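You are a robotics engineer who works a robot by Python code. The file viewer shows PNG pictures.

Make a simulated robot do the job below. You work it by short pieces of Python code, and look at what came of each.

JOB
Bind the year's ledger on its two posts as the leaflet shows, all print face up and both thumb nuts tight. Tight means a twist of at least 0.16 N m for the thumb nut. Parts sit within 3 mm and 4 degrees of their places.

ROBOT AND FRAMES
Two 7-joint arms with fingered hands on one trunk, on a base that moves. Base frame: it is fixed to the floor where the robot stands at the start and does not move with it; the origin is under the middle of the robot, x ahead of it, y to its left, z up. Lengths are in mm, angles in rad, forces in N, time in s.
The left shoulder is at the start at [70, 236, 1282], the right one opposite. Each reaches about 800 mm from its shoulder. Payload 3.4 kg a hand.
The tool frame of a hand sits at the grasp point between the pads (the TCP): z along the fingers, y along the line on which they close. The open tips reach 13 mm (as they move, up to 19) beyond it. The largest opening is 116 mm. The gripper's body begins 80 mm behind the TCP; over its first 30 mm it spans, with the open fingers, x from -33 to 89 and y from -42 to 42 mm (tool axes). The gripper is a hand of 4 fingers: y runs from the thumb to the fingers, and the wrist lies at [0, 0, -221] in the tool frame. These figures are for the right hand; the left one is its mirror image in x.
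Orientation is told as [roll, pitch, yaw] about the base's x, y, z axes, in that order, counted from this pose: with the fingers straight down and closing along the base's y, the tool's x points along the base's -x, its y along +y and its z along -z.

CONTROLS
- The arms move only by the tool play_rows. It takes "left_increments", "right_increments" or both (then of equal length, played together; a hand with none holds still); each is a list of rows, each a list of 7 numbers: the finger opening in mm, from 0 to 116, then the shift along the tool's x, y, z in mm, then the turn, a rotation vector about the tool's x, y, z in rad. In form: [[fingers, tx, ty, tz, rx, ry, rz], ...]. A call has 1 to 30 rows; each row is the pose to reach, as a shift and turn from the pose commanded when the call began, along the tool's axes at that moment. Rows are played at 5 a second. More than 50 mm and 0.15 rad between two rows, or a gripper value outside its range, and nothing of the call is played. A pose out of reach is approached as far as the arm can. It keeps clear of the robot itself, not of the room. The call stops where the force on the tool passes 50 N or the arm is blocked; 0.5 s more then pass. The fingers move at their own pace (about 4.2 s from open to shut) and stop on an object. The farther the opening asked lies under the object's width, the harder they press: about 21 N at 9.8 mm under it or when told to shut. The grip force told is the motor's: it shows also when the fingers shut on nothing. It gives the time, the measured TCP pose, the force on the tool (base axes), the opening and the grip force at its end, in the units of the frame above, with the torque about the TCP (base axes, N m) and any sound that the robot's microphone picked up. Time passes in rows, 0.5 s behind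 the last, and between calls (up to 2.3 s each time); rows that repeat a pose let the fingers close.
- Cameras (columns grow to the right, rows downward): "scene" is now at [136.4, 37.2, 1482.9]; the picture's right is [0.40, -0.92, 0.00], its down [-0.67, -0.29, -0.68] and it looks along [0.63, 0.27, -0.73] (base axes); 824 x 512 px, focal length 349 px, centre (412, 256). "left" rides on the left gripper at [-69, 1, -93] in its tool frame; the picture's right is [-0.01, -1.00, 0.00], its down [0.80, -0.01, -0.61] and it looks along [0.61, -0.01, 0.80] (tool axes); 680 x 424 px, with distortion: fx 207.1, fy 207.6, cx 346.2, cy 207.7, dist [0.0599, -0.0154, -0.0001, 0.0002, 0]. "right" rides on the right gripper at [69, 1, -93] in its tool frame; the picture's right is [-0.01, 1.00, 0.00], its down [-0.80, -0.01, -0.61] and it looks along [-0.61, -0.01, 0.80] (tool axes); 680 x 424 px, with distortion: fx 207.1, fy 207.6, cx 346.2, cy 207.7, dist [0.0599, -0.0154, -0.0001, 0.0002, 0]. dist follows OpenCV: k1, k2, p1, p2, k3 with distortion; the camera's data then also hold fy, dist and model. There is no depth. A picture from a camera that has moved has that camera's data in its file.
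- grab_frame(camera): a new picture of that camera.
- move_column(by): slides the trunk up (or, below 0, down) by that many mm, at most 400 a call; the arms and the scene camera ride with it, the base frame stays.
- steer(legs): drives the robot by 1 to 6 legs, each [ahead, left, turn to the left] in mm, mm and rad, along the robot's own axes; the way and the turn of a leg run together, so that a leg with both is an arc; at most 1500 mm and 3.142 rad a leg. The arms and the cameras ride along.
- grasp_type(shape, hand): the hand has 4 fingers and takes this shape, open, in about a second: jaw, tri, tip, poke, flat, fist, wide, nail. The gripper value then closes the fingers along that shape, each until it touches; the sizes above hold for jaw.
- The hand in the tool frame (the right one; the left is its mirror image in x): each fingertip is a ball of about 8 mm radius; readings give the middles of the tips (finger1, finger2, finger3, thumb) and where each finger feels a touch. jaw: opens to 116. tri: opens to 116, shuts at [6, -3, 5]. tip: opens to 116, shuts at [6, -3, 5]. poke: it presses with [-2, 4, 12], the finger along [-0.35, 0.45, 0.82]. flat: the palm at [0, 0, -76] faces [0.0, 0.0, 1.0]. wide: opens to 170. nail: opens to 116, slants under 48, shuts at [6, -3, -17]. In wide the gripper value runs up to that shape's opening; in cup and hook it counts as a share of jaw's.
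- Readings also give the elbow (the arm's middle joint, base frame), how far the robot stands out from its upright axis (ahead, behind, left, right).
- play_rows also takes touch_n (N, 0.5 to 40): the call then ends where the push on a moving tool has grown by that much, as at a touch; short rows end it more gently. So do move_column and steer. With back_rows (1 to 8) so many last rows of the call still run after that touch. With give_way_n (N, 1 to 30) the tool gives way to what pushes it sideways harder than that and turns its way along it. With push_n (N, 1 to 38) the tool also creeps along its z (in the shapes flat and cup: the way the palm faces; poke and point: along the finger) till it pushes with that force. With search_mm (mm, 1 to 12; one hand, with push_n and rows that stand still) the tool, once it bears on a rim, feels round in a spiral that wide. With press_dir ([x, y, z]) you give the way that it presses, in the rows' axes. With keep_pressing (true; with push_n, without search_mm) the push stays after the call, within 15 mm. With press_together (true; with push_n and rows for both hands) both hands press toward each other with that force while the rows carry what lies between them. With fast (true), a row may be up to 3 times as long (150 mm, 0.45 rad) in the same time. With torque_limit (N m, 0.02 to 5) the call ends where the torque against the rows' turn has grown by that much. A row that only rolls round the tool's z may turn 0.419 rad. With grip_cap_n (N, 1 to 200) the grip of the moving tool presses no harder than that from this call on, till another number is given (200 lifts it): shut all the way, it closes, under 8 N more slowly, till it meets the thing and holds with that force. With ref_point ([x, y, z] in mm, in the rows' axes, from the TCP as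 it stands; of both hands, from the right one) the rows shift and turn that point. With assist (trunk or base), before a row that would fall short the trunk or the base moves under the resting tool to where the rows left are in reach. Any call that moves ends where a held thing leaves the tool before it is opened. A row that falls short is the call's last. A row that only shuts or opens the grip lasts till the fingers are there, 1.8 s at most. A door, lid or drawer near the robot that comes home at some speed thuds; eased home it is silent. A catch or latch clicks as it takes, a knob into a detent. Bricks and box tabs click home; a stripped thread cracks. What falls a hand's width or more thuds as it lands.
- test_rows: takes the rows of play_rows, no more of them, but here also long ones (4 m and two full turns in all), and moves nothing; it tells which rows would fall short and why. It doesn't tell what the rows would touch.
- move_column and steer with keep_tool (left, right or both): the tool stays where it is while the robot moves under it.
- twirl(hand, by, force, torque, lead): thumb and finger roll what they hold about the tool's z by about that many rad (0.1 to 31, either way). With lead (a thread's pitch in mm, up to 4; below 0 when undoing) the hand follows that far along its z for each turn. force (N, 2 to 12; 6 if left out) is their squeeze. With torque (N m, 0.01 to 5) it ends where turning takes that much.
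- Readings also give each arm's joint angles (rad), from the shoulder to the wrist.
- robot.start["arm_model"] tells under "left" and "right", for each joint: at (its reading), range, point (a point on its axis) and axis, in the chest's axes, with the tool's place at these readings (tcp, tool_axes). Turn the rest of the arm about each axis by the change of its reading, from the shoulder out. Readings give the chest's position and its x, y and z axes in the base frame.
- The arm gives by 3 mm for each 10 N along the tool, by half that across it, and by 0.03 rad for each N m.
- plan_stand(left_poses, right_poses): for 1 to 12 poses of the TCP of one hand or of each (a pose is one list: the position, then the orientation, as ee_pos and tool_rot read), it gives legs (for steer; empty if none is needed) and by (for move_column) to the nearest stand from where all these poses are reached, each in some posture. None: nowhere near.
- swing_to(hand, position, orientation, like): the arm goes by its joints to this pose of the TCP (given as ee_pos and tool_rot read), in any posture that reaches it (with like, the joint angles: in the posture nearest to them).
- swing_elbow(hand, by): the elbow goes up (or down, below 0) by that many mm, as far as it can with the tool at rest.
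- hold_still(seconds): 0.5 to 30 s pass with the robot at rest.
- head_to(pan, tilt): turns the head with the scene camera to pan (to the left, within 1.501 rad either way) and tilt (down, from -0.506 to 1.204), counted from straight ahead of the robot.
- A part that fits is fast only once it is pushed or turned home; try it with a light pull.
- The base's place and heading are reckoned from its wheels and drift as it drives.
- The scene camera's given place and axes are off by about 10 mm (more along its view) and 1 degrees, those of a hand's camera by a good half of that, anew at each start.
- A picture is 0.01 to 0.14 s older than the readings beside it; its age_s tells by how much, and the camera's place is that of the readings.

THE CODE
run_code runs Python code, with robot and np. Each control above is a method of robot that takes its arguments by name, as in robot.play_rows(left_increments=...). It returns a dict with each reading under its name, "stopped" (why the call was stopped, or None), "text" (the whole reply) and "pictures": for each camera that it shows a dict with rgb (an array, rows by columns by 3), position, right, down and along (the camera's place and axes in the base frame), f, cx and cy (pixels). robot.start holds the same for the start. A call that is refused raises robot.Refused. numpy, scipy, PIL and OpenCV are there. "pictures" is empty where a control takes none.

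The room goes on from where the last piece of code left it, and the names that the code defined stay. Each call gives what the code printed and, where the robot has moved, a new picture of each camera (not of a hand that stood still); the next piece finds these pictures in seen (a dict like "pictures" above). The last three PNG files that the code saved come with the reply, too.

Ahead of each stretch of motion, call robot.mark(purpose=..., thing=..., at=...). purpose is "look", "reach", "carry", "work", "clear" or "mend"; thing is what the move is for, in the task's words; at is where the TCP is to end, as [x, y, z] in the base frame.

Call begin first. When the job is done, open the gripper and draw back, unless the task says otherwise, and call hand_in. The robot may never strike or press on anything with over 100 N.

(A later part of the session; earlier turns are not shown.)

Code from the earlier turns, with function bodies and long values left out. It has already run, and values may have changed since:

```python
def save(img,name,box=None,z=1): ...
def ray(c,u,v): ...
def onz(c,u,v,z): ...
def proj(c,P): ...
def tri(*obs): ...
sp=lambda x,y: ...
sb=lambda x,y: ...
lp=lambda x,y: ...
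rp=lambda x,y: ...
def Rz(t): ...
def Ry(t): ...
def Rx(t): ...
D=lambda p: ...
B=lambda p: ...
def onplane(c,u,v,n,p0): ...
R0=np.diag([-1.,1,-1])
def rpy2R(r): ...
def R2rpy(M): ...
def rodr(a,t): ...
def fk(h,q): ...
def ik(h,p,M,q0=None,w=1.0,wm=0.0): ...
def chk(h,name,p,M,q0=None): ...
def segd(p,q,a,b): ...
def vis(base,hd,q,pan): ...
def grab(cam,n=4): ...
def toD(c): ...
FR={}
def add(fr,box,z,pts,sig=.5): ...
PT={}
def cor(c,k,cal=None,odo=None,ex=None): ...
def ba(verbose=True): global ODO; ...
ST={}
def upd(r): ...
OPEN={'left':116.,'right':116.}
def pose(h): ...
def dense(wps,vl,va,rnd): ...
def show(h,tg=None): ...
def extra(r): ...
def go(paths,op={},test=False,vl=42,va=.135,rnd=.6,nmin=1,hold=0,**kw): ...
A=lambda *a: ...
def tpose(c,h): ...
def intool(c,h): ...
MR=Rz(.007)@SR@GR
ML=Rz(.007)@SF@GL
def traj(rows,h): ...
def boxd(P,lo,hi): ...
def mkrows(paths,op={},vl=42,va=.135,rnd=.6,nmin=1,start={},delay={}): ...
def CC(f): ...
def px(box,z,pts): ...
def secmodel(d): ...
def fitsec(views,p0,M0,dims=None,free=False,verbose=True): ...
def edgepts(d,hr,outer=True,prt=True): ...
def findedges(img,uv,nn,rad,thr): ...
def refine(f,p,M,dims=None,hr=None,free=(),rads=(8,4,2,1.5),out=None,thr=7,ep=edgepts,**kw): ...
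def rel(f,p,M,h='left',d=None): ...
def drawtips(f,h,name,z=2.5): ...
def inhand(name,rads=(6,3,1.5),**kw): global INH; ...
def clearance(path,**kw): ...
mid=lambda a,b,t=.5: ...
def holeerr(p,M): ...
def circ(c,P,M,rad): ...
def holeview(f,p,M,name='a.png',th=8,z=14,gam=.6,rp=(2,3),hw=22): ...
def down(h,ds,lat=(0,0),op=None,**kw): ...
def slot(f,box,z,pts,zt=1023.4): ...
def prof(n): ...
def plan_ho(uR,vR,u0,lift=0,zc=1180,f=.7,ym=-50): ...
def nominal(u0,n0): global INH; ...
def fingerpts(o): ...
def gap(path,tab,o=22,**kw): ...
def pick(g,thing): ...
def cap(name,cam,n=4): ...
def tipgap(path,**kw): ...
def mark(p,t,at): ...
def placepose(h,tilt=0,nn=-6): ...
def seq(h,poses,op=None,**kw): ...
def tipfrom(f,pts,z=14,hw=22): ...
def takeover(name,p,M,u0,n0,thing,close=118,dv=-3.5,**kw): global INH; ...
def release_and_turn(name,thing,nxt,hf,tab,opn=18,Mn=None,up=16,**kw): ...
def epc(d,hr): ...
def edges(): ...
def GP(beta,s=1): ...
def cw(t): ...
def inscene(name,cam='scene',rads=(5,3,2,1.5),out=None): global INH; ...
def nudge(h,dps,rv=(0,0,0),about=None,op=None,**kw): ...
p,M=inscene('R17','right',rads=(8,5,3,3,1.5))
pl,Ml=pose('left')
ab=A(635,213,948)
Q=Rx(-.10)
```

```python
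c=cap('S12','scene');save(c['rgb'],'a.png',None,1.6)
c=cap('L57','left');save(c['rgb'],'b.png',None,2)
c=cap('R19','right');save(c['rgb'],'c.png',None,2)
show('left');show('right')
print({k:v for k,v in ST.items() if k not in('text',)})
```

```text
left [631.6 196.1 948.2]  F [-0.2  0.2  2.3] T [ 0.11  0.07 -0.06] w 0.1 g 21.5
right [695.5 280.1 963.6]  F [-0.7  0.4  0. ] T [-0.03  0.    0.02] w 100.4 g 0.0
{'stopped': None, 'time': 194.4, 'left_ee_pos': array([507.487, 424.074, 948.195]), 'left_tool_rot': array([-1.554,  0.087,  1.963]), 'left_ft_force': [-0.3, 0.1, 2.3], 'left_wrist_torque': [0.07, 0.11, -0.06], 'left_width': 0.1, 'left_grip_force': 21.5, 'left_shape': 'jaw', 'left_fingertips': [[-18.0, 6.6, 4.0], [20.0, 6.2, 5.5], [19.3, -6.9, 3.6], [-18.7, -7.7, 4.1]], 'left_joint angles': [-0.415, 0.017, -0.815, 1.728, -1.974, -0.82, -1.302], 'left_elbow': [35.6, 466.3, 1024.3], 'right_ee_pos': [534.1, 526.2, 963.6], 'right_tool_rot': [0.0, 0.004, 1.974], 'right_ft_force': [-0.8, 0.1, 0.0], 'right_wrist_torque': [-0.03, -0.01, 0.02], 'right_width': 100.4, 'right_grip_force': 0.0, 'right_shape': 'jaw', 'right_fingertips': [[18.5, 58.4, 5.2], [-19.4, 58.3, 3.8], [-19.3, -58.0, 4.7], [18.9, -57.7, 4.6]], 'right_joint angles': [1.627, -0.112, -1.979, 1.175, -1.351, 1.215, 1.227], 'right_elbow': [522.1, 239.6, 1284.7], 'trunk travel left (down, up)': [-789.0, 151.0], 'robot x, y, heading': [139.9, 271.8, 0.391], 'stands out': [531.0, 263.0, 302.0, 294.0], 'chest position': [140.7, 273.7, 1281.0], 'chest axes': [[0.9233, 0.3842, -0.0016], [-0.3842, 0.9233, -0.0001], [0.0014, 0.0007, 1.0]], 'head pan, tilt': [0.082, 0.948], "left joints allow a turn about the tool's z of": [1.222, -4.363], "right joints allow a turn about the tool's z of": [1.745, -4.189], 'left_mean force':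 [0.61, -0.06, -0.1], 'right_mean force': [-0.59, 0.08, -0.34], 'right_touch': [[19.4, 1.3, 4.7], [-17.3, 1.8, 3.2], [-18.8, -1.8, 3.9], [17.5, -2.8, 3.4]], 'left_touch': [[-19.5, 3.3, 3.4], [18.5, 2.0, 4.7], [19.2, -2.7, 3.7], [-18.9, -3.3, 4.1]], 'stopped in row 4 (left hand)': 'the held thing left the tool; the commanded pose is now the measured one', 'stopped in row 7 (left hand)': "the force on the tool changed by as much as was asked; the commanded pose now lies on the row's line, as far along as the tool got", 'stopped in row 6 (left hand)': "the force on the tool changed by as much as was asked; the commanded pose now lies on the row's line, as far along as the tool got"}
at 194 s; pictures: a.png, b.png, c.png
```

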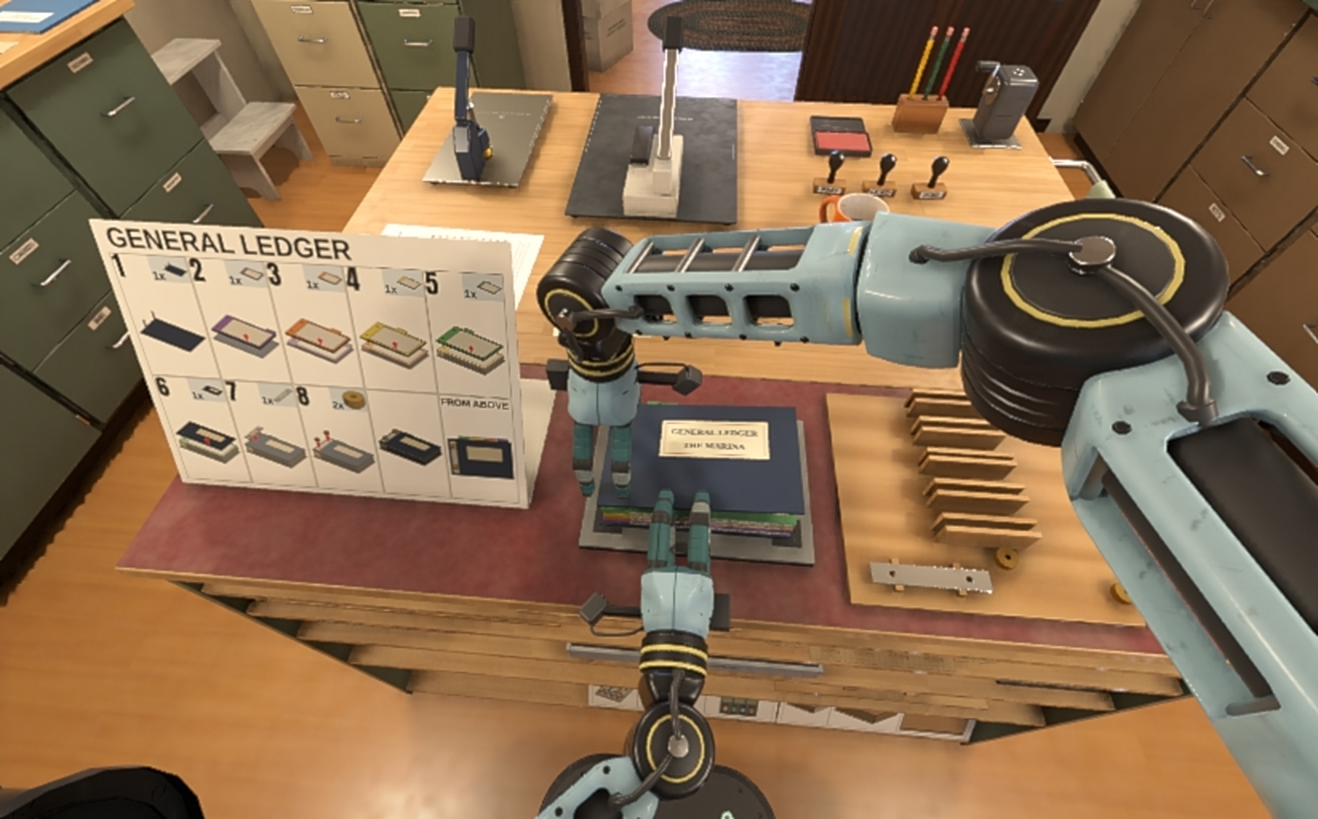

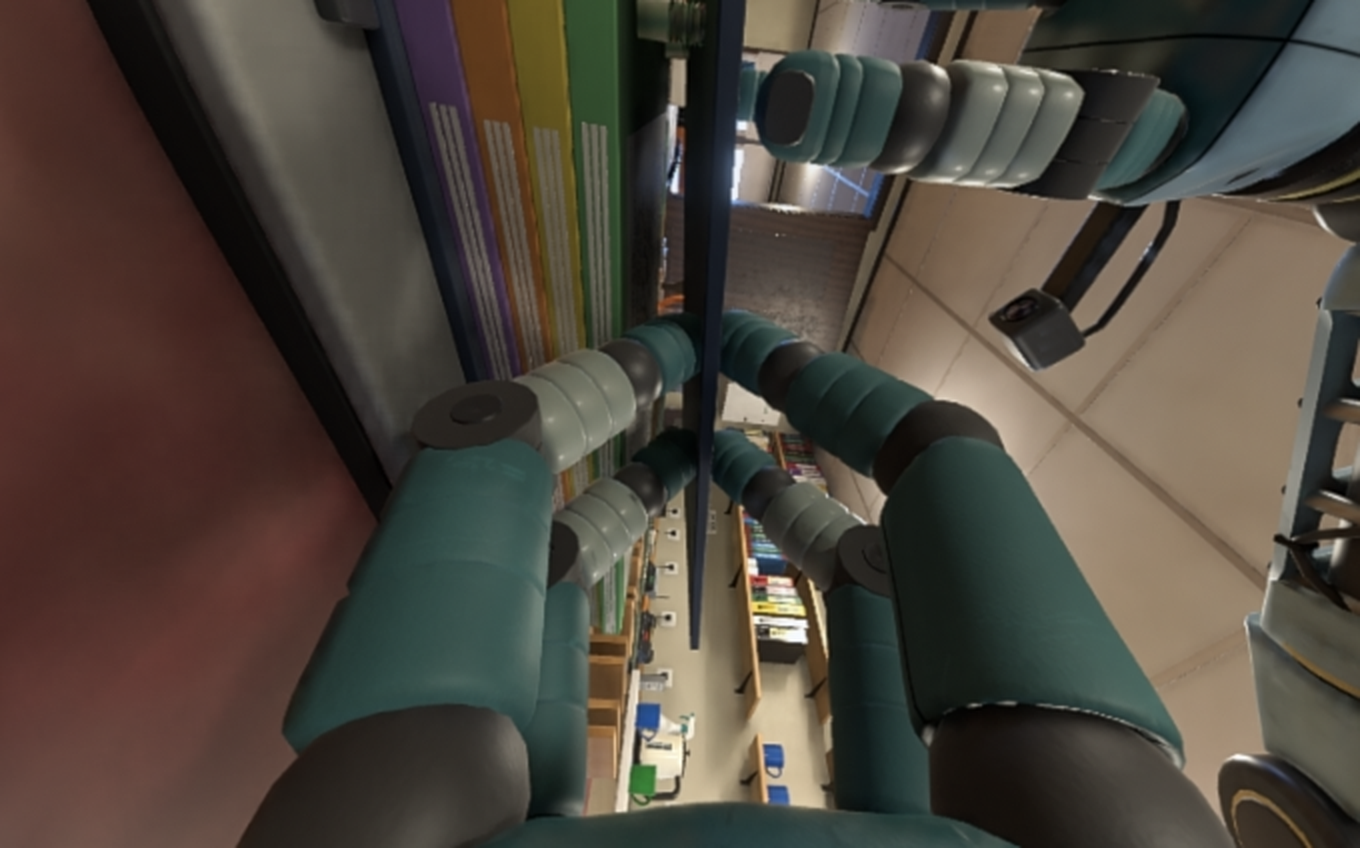

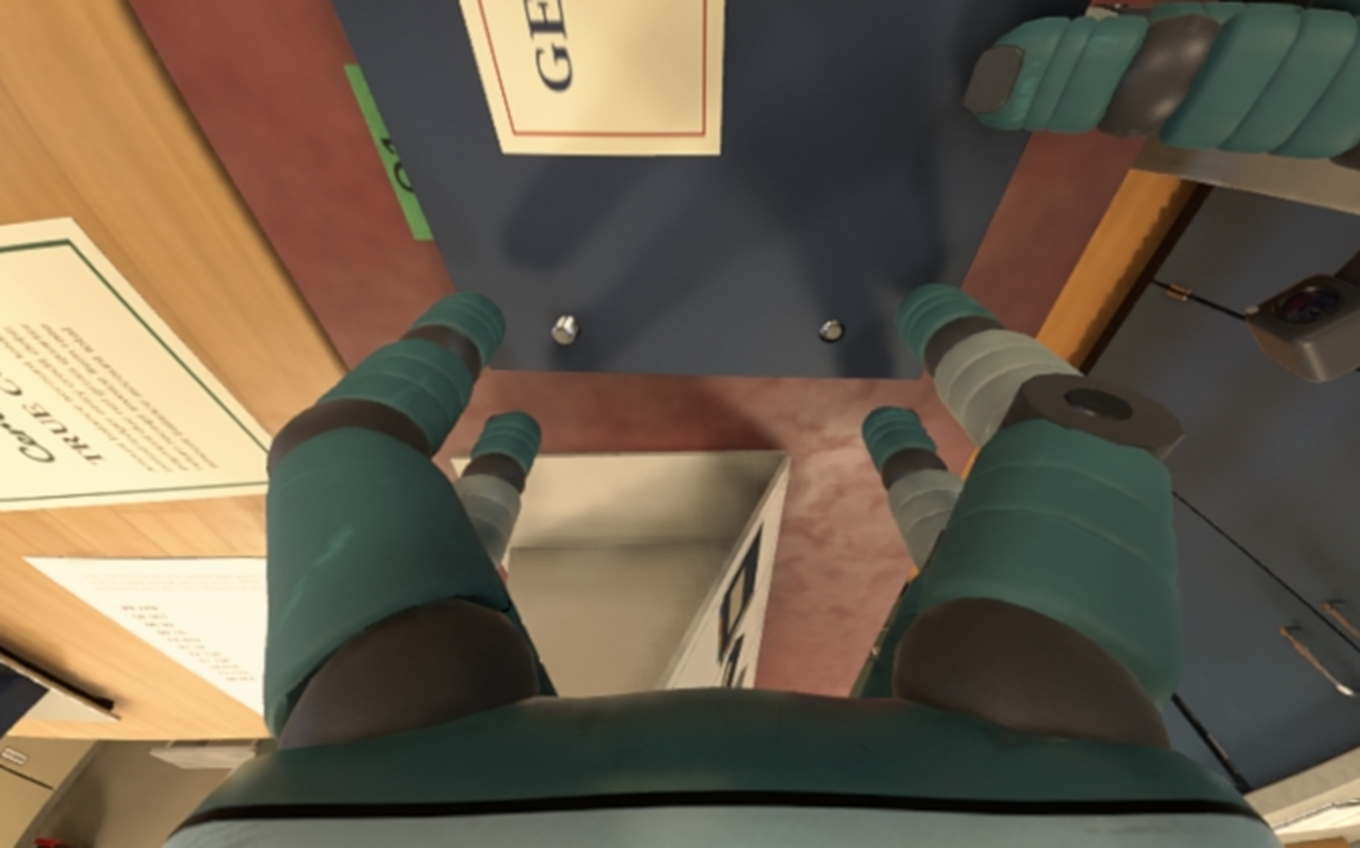

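```python
def both(specs,**kw):
    rows={}
    for h,L in specs.items():
        p0,M0=pose(h)
        rows[h+'_increments']=[[float(o)]+[float(v) for v in M0.T@A(*d)]+[0,0,0] for o,d in L]
    r=upd(robot.play_rows(**rows,**kw))
    for h,L in specs.items(): OPEN[h]=L[-1][0];show(h)
    extra(r);return r
pl,Ml=pose('left')
mark('clear','front cover',pl+A(-24,0,5))
Lr=[(0,(0,0,0)),(0,(0,0,.5)),(12,(0,0,3)),(12,(0,0,4.5)),(12,(-1,0,5)),(12,(-4,0,5)),(12,(-8,0,5)),(12,(-13,0,5)),(12,(-19,0,5)),(12,(-24,0,5))]
Rr=[(100,(0,0,-d)) for d in (1.5,2.5,3,3,3,3,3.3,3.8,4.5,5)]
r=both({'left':Lr,'right':Rr})
c=cap('L58','left');save(c['rgb'],'b.png',None,2)
c=cap('R20','right');save(c['rgb'],'c.png',None,2)
```

```text
left [607.6 196.1 954.2]  F [-0.4 -0.1 -0.3] T [ 0.03 -0.01 -0.05] w 11.4 g 0.1
right [696.1 280.5 958.5]  F [-0.1 -0.4 -0.2] T [-0.01 -0.01 -0.04] w 100.4 g 0.0
t 197.0 stopped: None {"left joints allow a turn about the tool's z of": [1.222, -4.363], "right joints allow a turn about the tool's z of": [1.745, -4.189]}
at 197 s; pictures: scene, right, left, b.png, c.png
```

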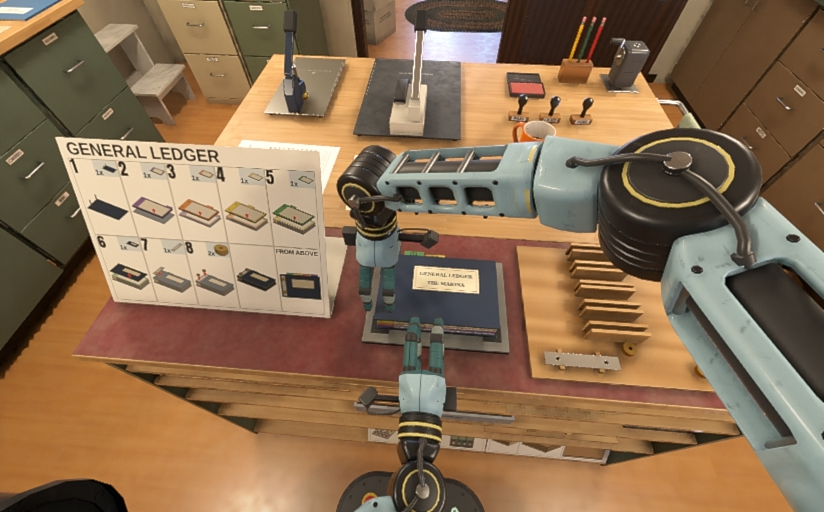

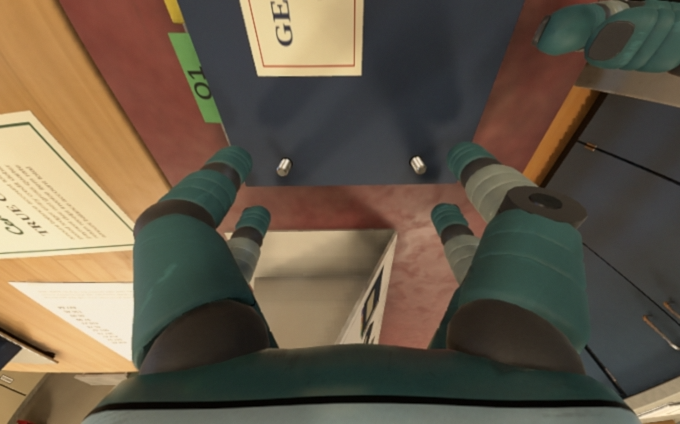

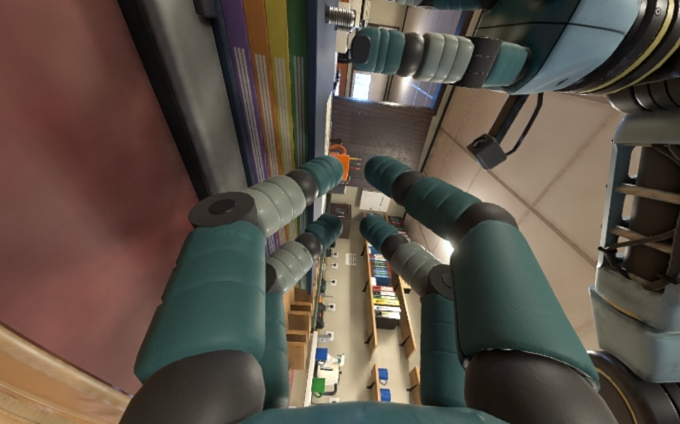

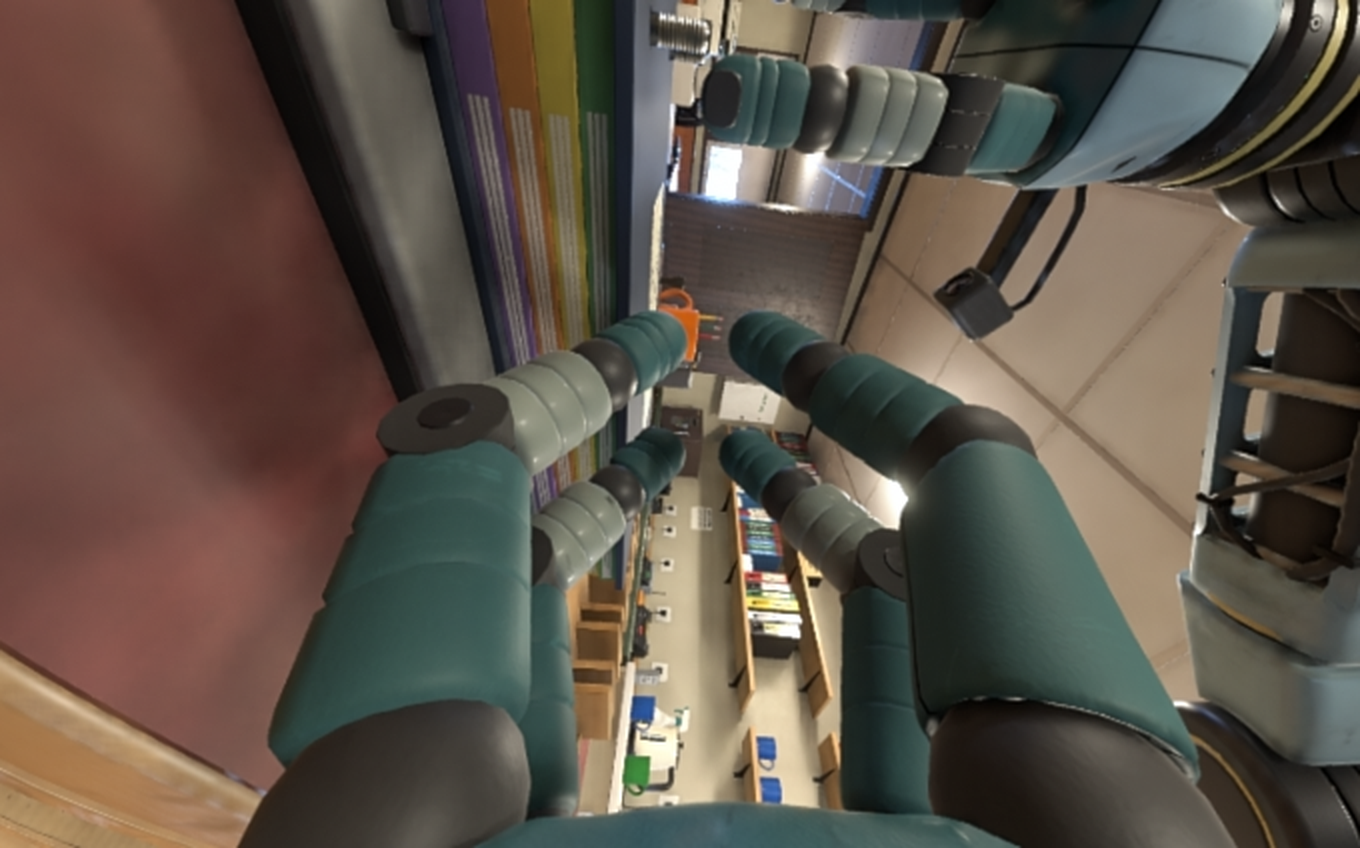

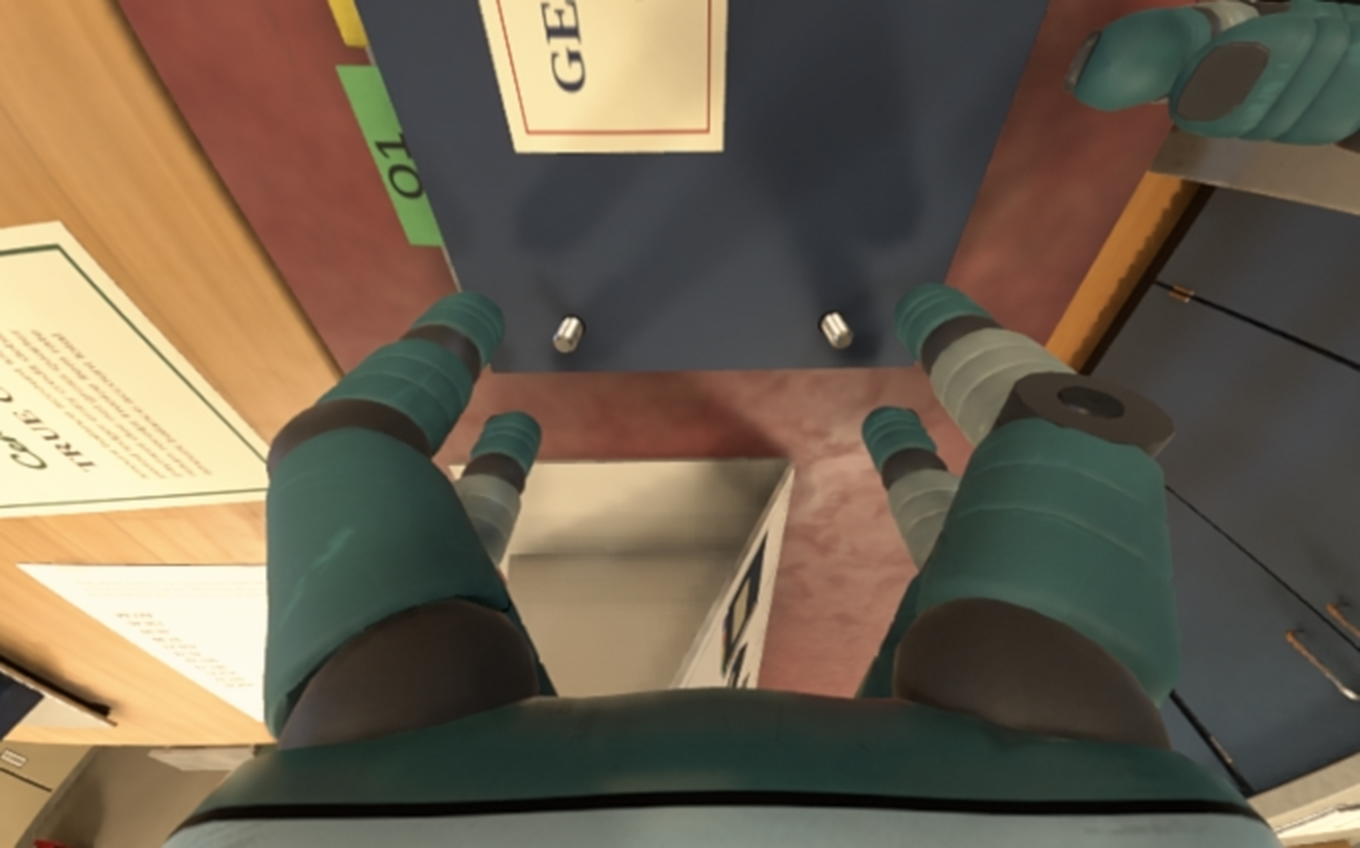

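```python
c=CC('L58');save((255*(c['rgb']/255.)**.7).astype(np.uint8),'a.png',(200,0,400,130),7)
# heights on the plane X'=626 / 656
for nm,P in [('post tip',PT['pn1']),('cover face at post',PT['pn1']*[1,1,0]+[0,0,932.3]),('cover near top edge',A(626,265,932.3)),('cover near bottom edge',A(626,265,928.3))]:
    print(nm,((proj(c,P)[0]-[200,0]+.5)*7).round())
holeview('R20',None,None,'b.png')
print(MR,ML,R0)
```

```text
post tip [1079.  113.]
cover face at post [877.  80.]
cover near top edge [821. 171.]
cover near bottom edge [746. 159.]
[[ 0.007 -1.     0.   ]
 [-1.    -0.007  0.   ]
 [ 0.     0.    -1.   ]] [[ 0.007 -1.     0.   ]
 [-1.    -0.007  0.   ]
 [ 0.     0.    -1.   ]] [[-1.  0.  0.]
 [ 0.  1.  0.]
 [ 0.  0. -1.]]
at 197 s; pictures: a.png, b.png
```

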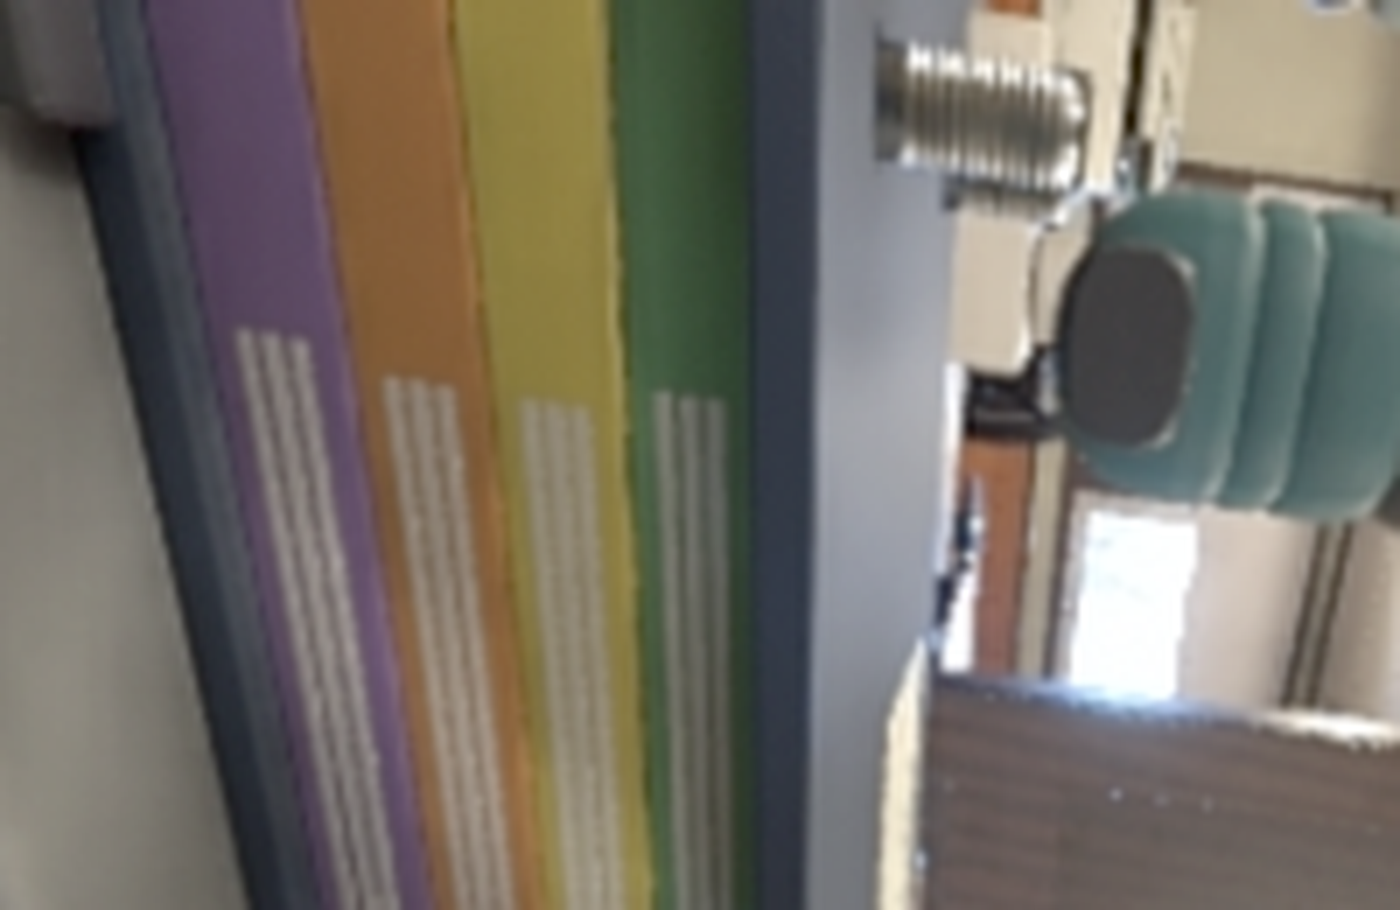

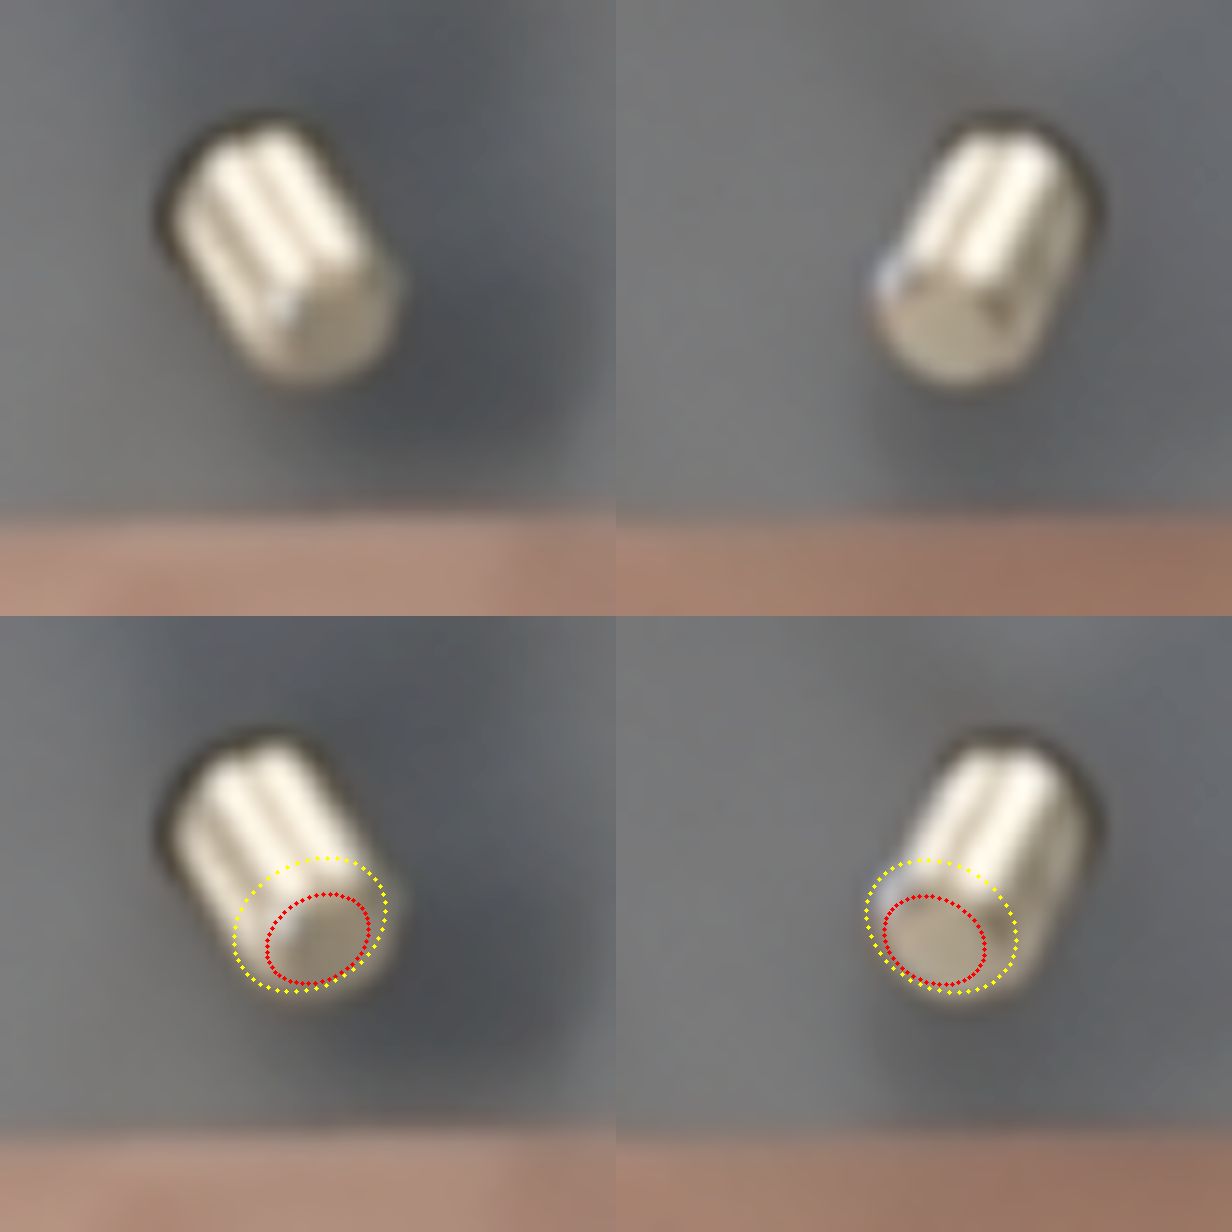

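```python
c=CC('L58');from scipy.ndimage import map_coordinates
zs=np.arange(934.5,944.5,.05);P=np.array([[PT['pn1'][0]-3,PT['pn1'][1],z] for z in zs]);uv=proj(c,P)
g=c['rgb'].astype(float).mean(2);s=np.mean([map_coordinates(g,[uv[:,1]+d,uv[:,0]],order=3) for d in(-3,-2,-1,0,1,2,3)],0);s-=np.polyval(np.polyfit(zs-940,s,3),zs-940)
ps=np.arange(.8,2,.01);a=[abs((s*np.exp(2j*np.pi*zs/p)).sum()) for p in ps];print('pitch',ps[np.argmax(a)])
pl,Ml=pose('left');pr,Mr=pose('right')
bc=(PT['b1']+PT['b2'])/2;print(bc)
PR=[(pr+A(0,-5,35),MR),(A(685,130,1005),MR),(A(bc[0]+5,bc[1]+15,995),MR),(A(bc[0],bc[1],950),MR)]
PL=[(A(578,200,957),Ml)]
go({'right':PR,'left':PL},{'right':40},test=True)
print(list(FR.keys()))
```

```text
pitch 0.9900000000000002
[595.132 -69.688 900.224]
14 rows every row is in reach
left fingertips at the last pose, as now bent (base frame): [[453.0, 425.0, 942.0], [467.0, 390.0, 946.0], [468.0, 393.0, 973.0], [453.0, 428.0, 969.0]]
right fingertips at the last pose, as now bent (base frame): [[532.0, 124.0, 942.0], [516.0, 159.0, 944.0], [623.0, 204.0, 943.0], [637.0, 169.0, 942.0]]
['S0', 'L0', 'R0', 'S1', 'L1', 'R1', 'S2', 'L2', 'R2', 'L3', 'R3', 'L4', 'R4', 'S4', 'L5', 'R5', 'L6', 'L7', 'L8', 'L9', 'L10', 'L11', 'L12', 'R9', 'L13', 'L14', 'L14c', 'L15', 'L15b', 'L16', 'L17', 'L18', 'R10', 'S5', 'L19', 'L20', 'L20c', 'L21', 'L22', 'L23', 'L24', 'S6', 'R11', 'L25', 'Rx', 'L26', 'L27', 'L27c', 'L28', 'L29', 'L30', 'L31', 'L32', 'L33', 'R12', 'L34', 'L35', 'L35c', 'L36', 'L36b', 'L37', 'S7', 'L38', 'L39', 'S8', 'L40', 'R13', 'L41', 'L42', 'L43', 'L43c', 'L44', 'R14', 'L45', 'L46', 'L47', 'L48', 'L49', 'S9', 'L50', 'L51', 'S10', 'L52', 'S11', 'L53', 'R15', 'L54', 'R16', 'L55', 'R17', 'L56', 'R18', 'S12', 'L57', 'R19', 'L58', 'R20']
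at 197 s; pictures: scene
```

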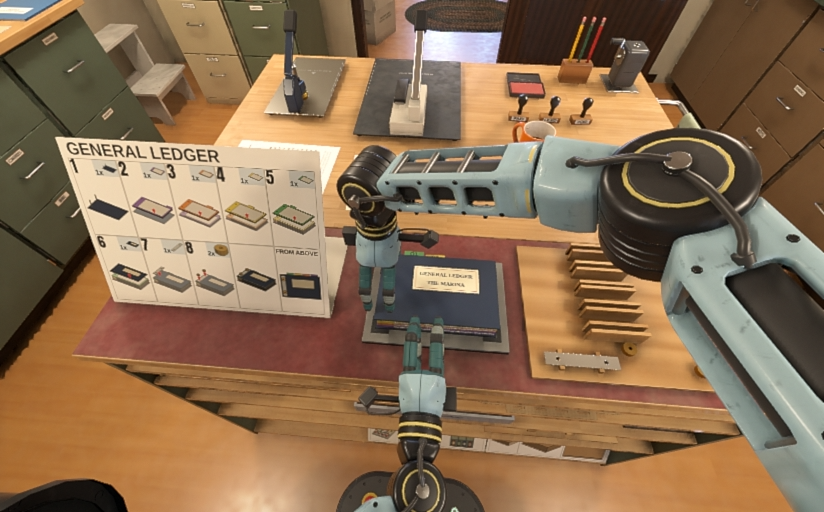

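```python
mark('reach','metal bar',A(bc[0],bc[1],903))
r=go({'right':PR,'left':PL},{'right':36})
c=cap('R21','right');save(c['rgb'],'c.png',None,2.2)
c=cap('S13','scene');save(c['rgb'],'a.png',(480,220,780,420),4.5)
c=cap('L59','left')
```

```text
right [594.9 -71.5 947.5] err [-0.2 -1.8 -2.5] [ 0.006  0.002 -0.002] F [0.5 0.5 0.6] T [-0.06 -0.04 -0.02] w 37.2 g 0.0
left [576.2 200.9 958.2] err [-1.8  0.9  1.2] [ 0.002  0.001 -0.   ] F [ 0.9 -0.4 -0.2] T [-0.01  0.02 -0.02] w 12.3 g 0.0
t 201.0 stopped: None {"left joints allow a turn about the tool's z of": [1.571, -4.363], "right joints allow a turn about the tool's z of": [1.92, -4.014]}
at 201 s; pictures: scene, right, left, c.png, a.png
```

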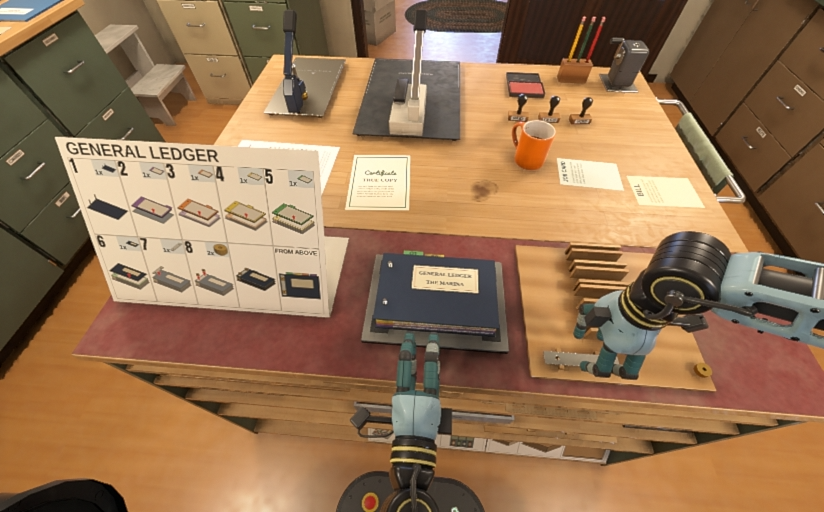

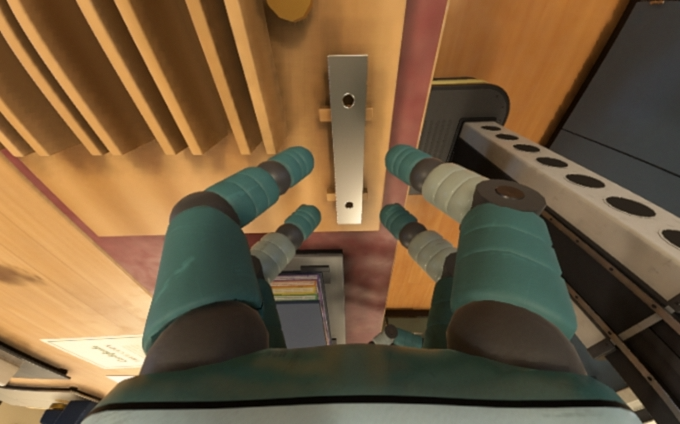

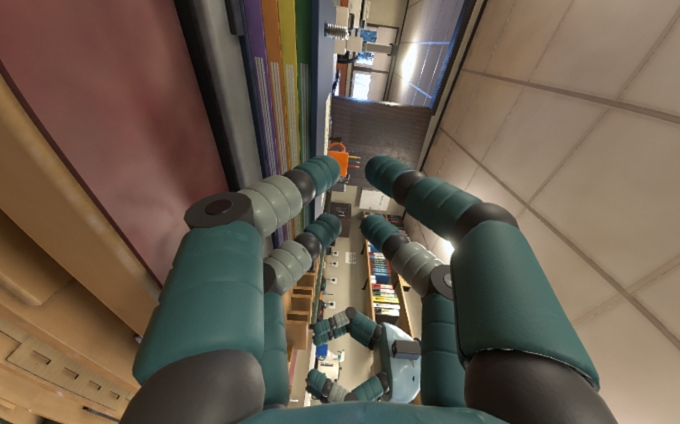

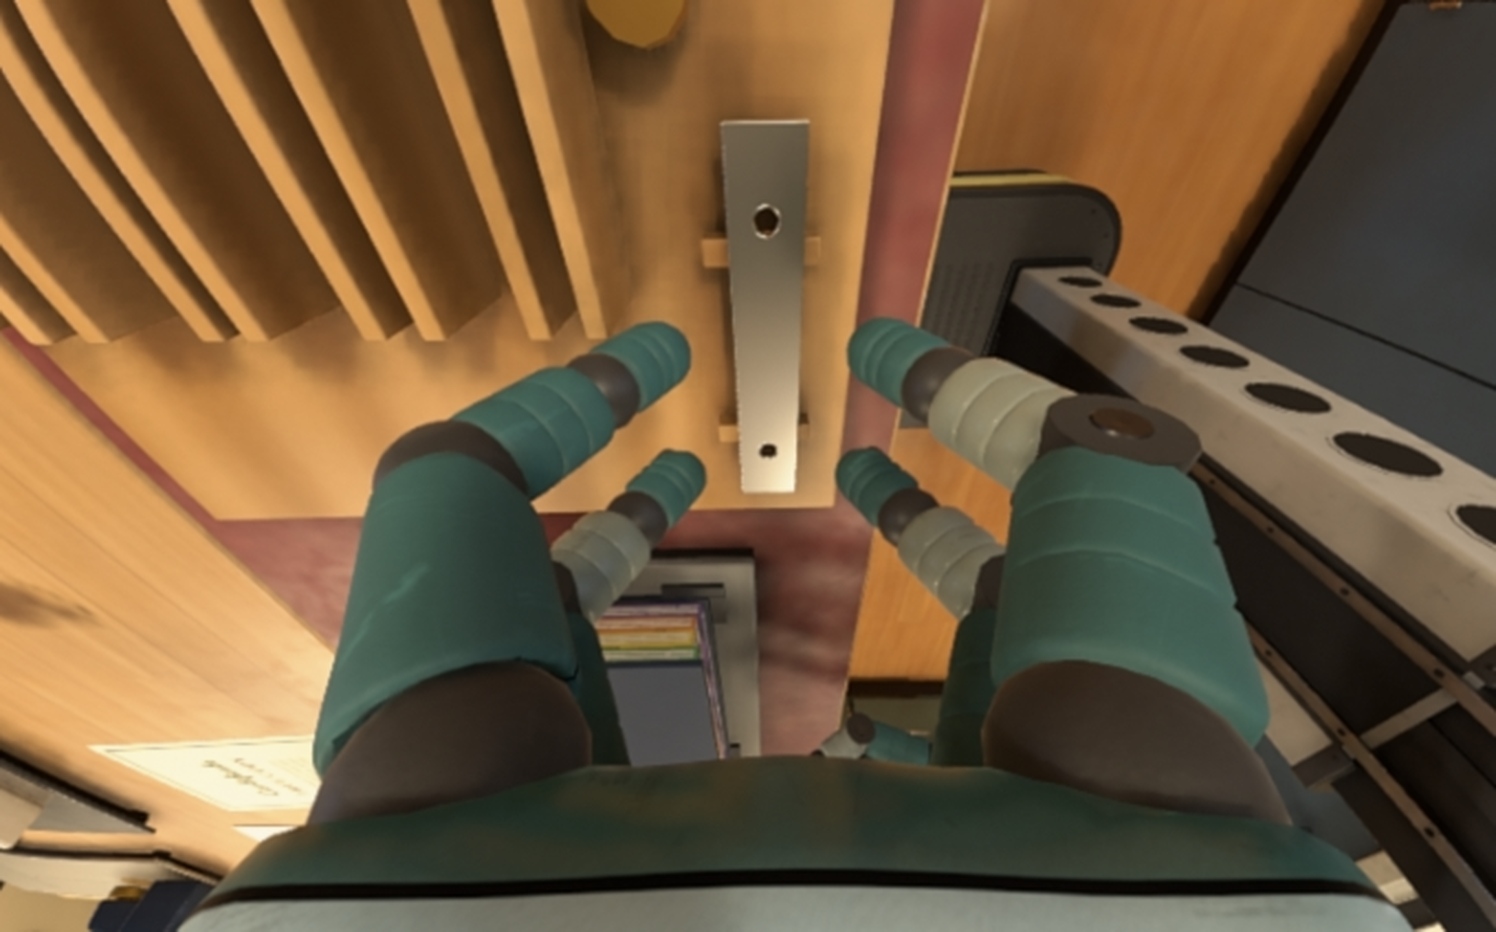

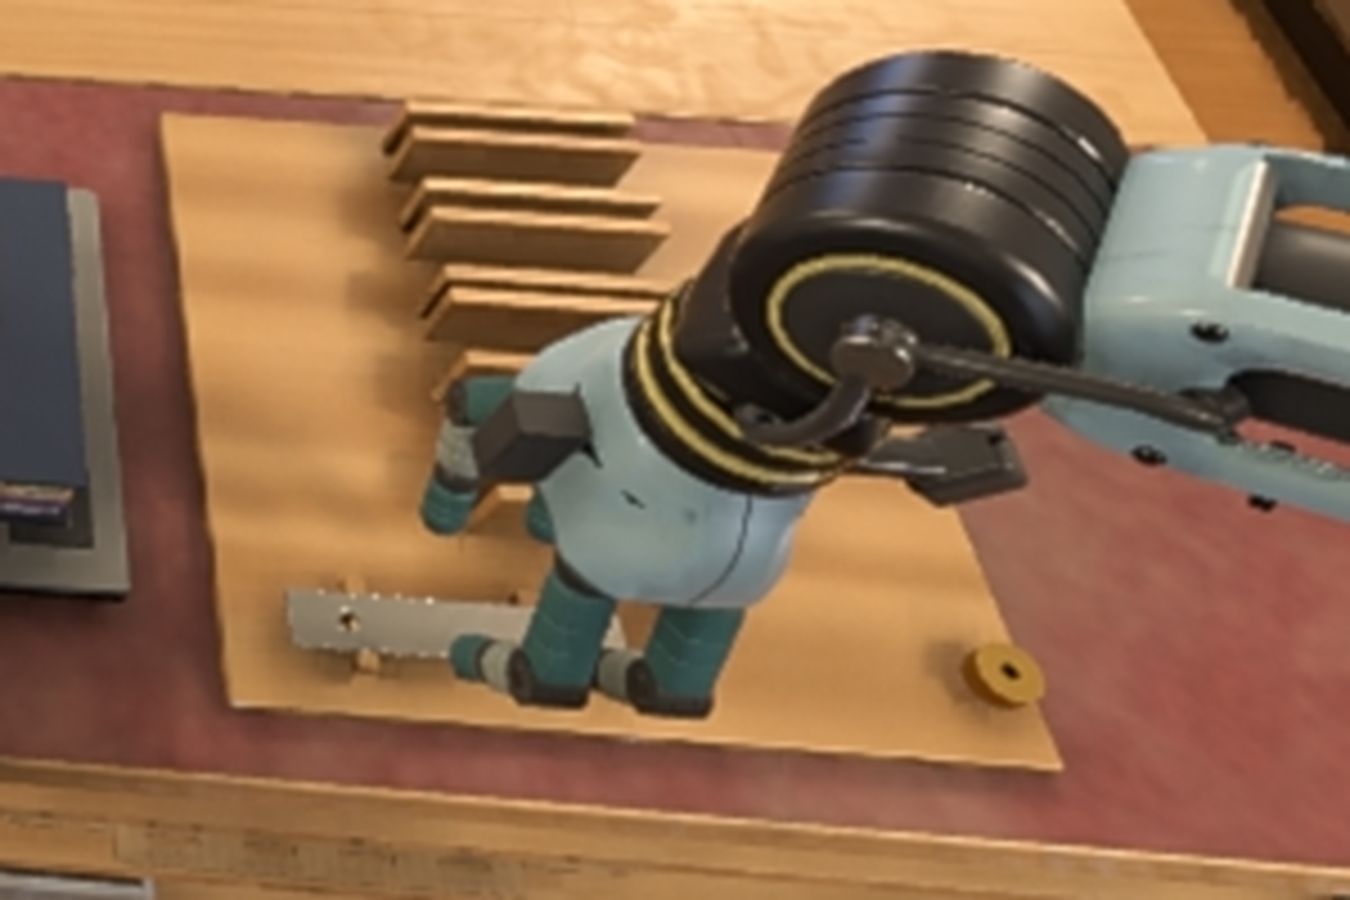

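```python
c=CC('R21');save(c['rgb'],'a.png',(230,0,430,240),5)
save(CC('S12')['rgb'],'b.png',(520,300,720,400),7)
save(CC('L59')['rgb'],'c.png',(250,280,420,424),7)
```

```text
at 201 s; pictures: a.png, b.png, c.png
```

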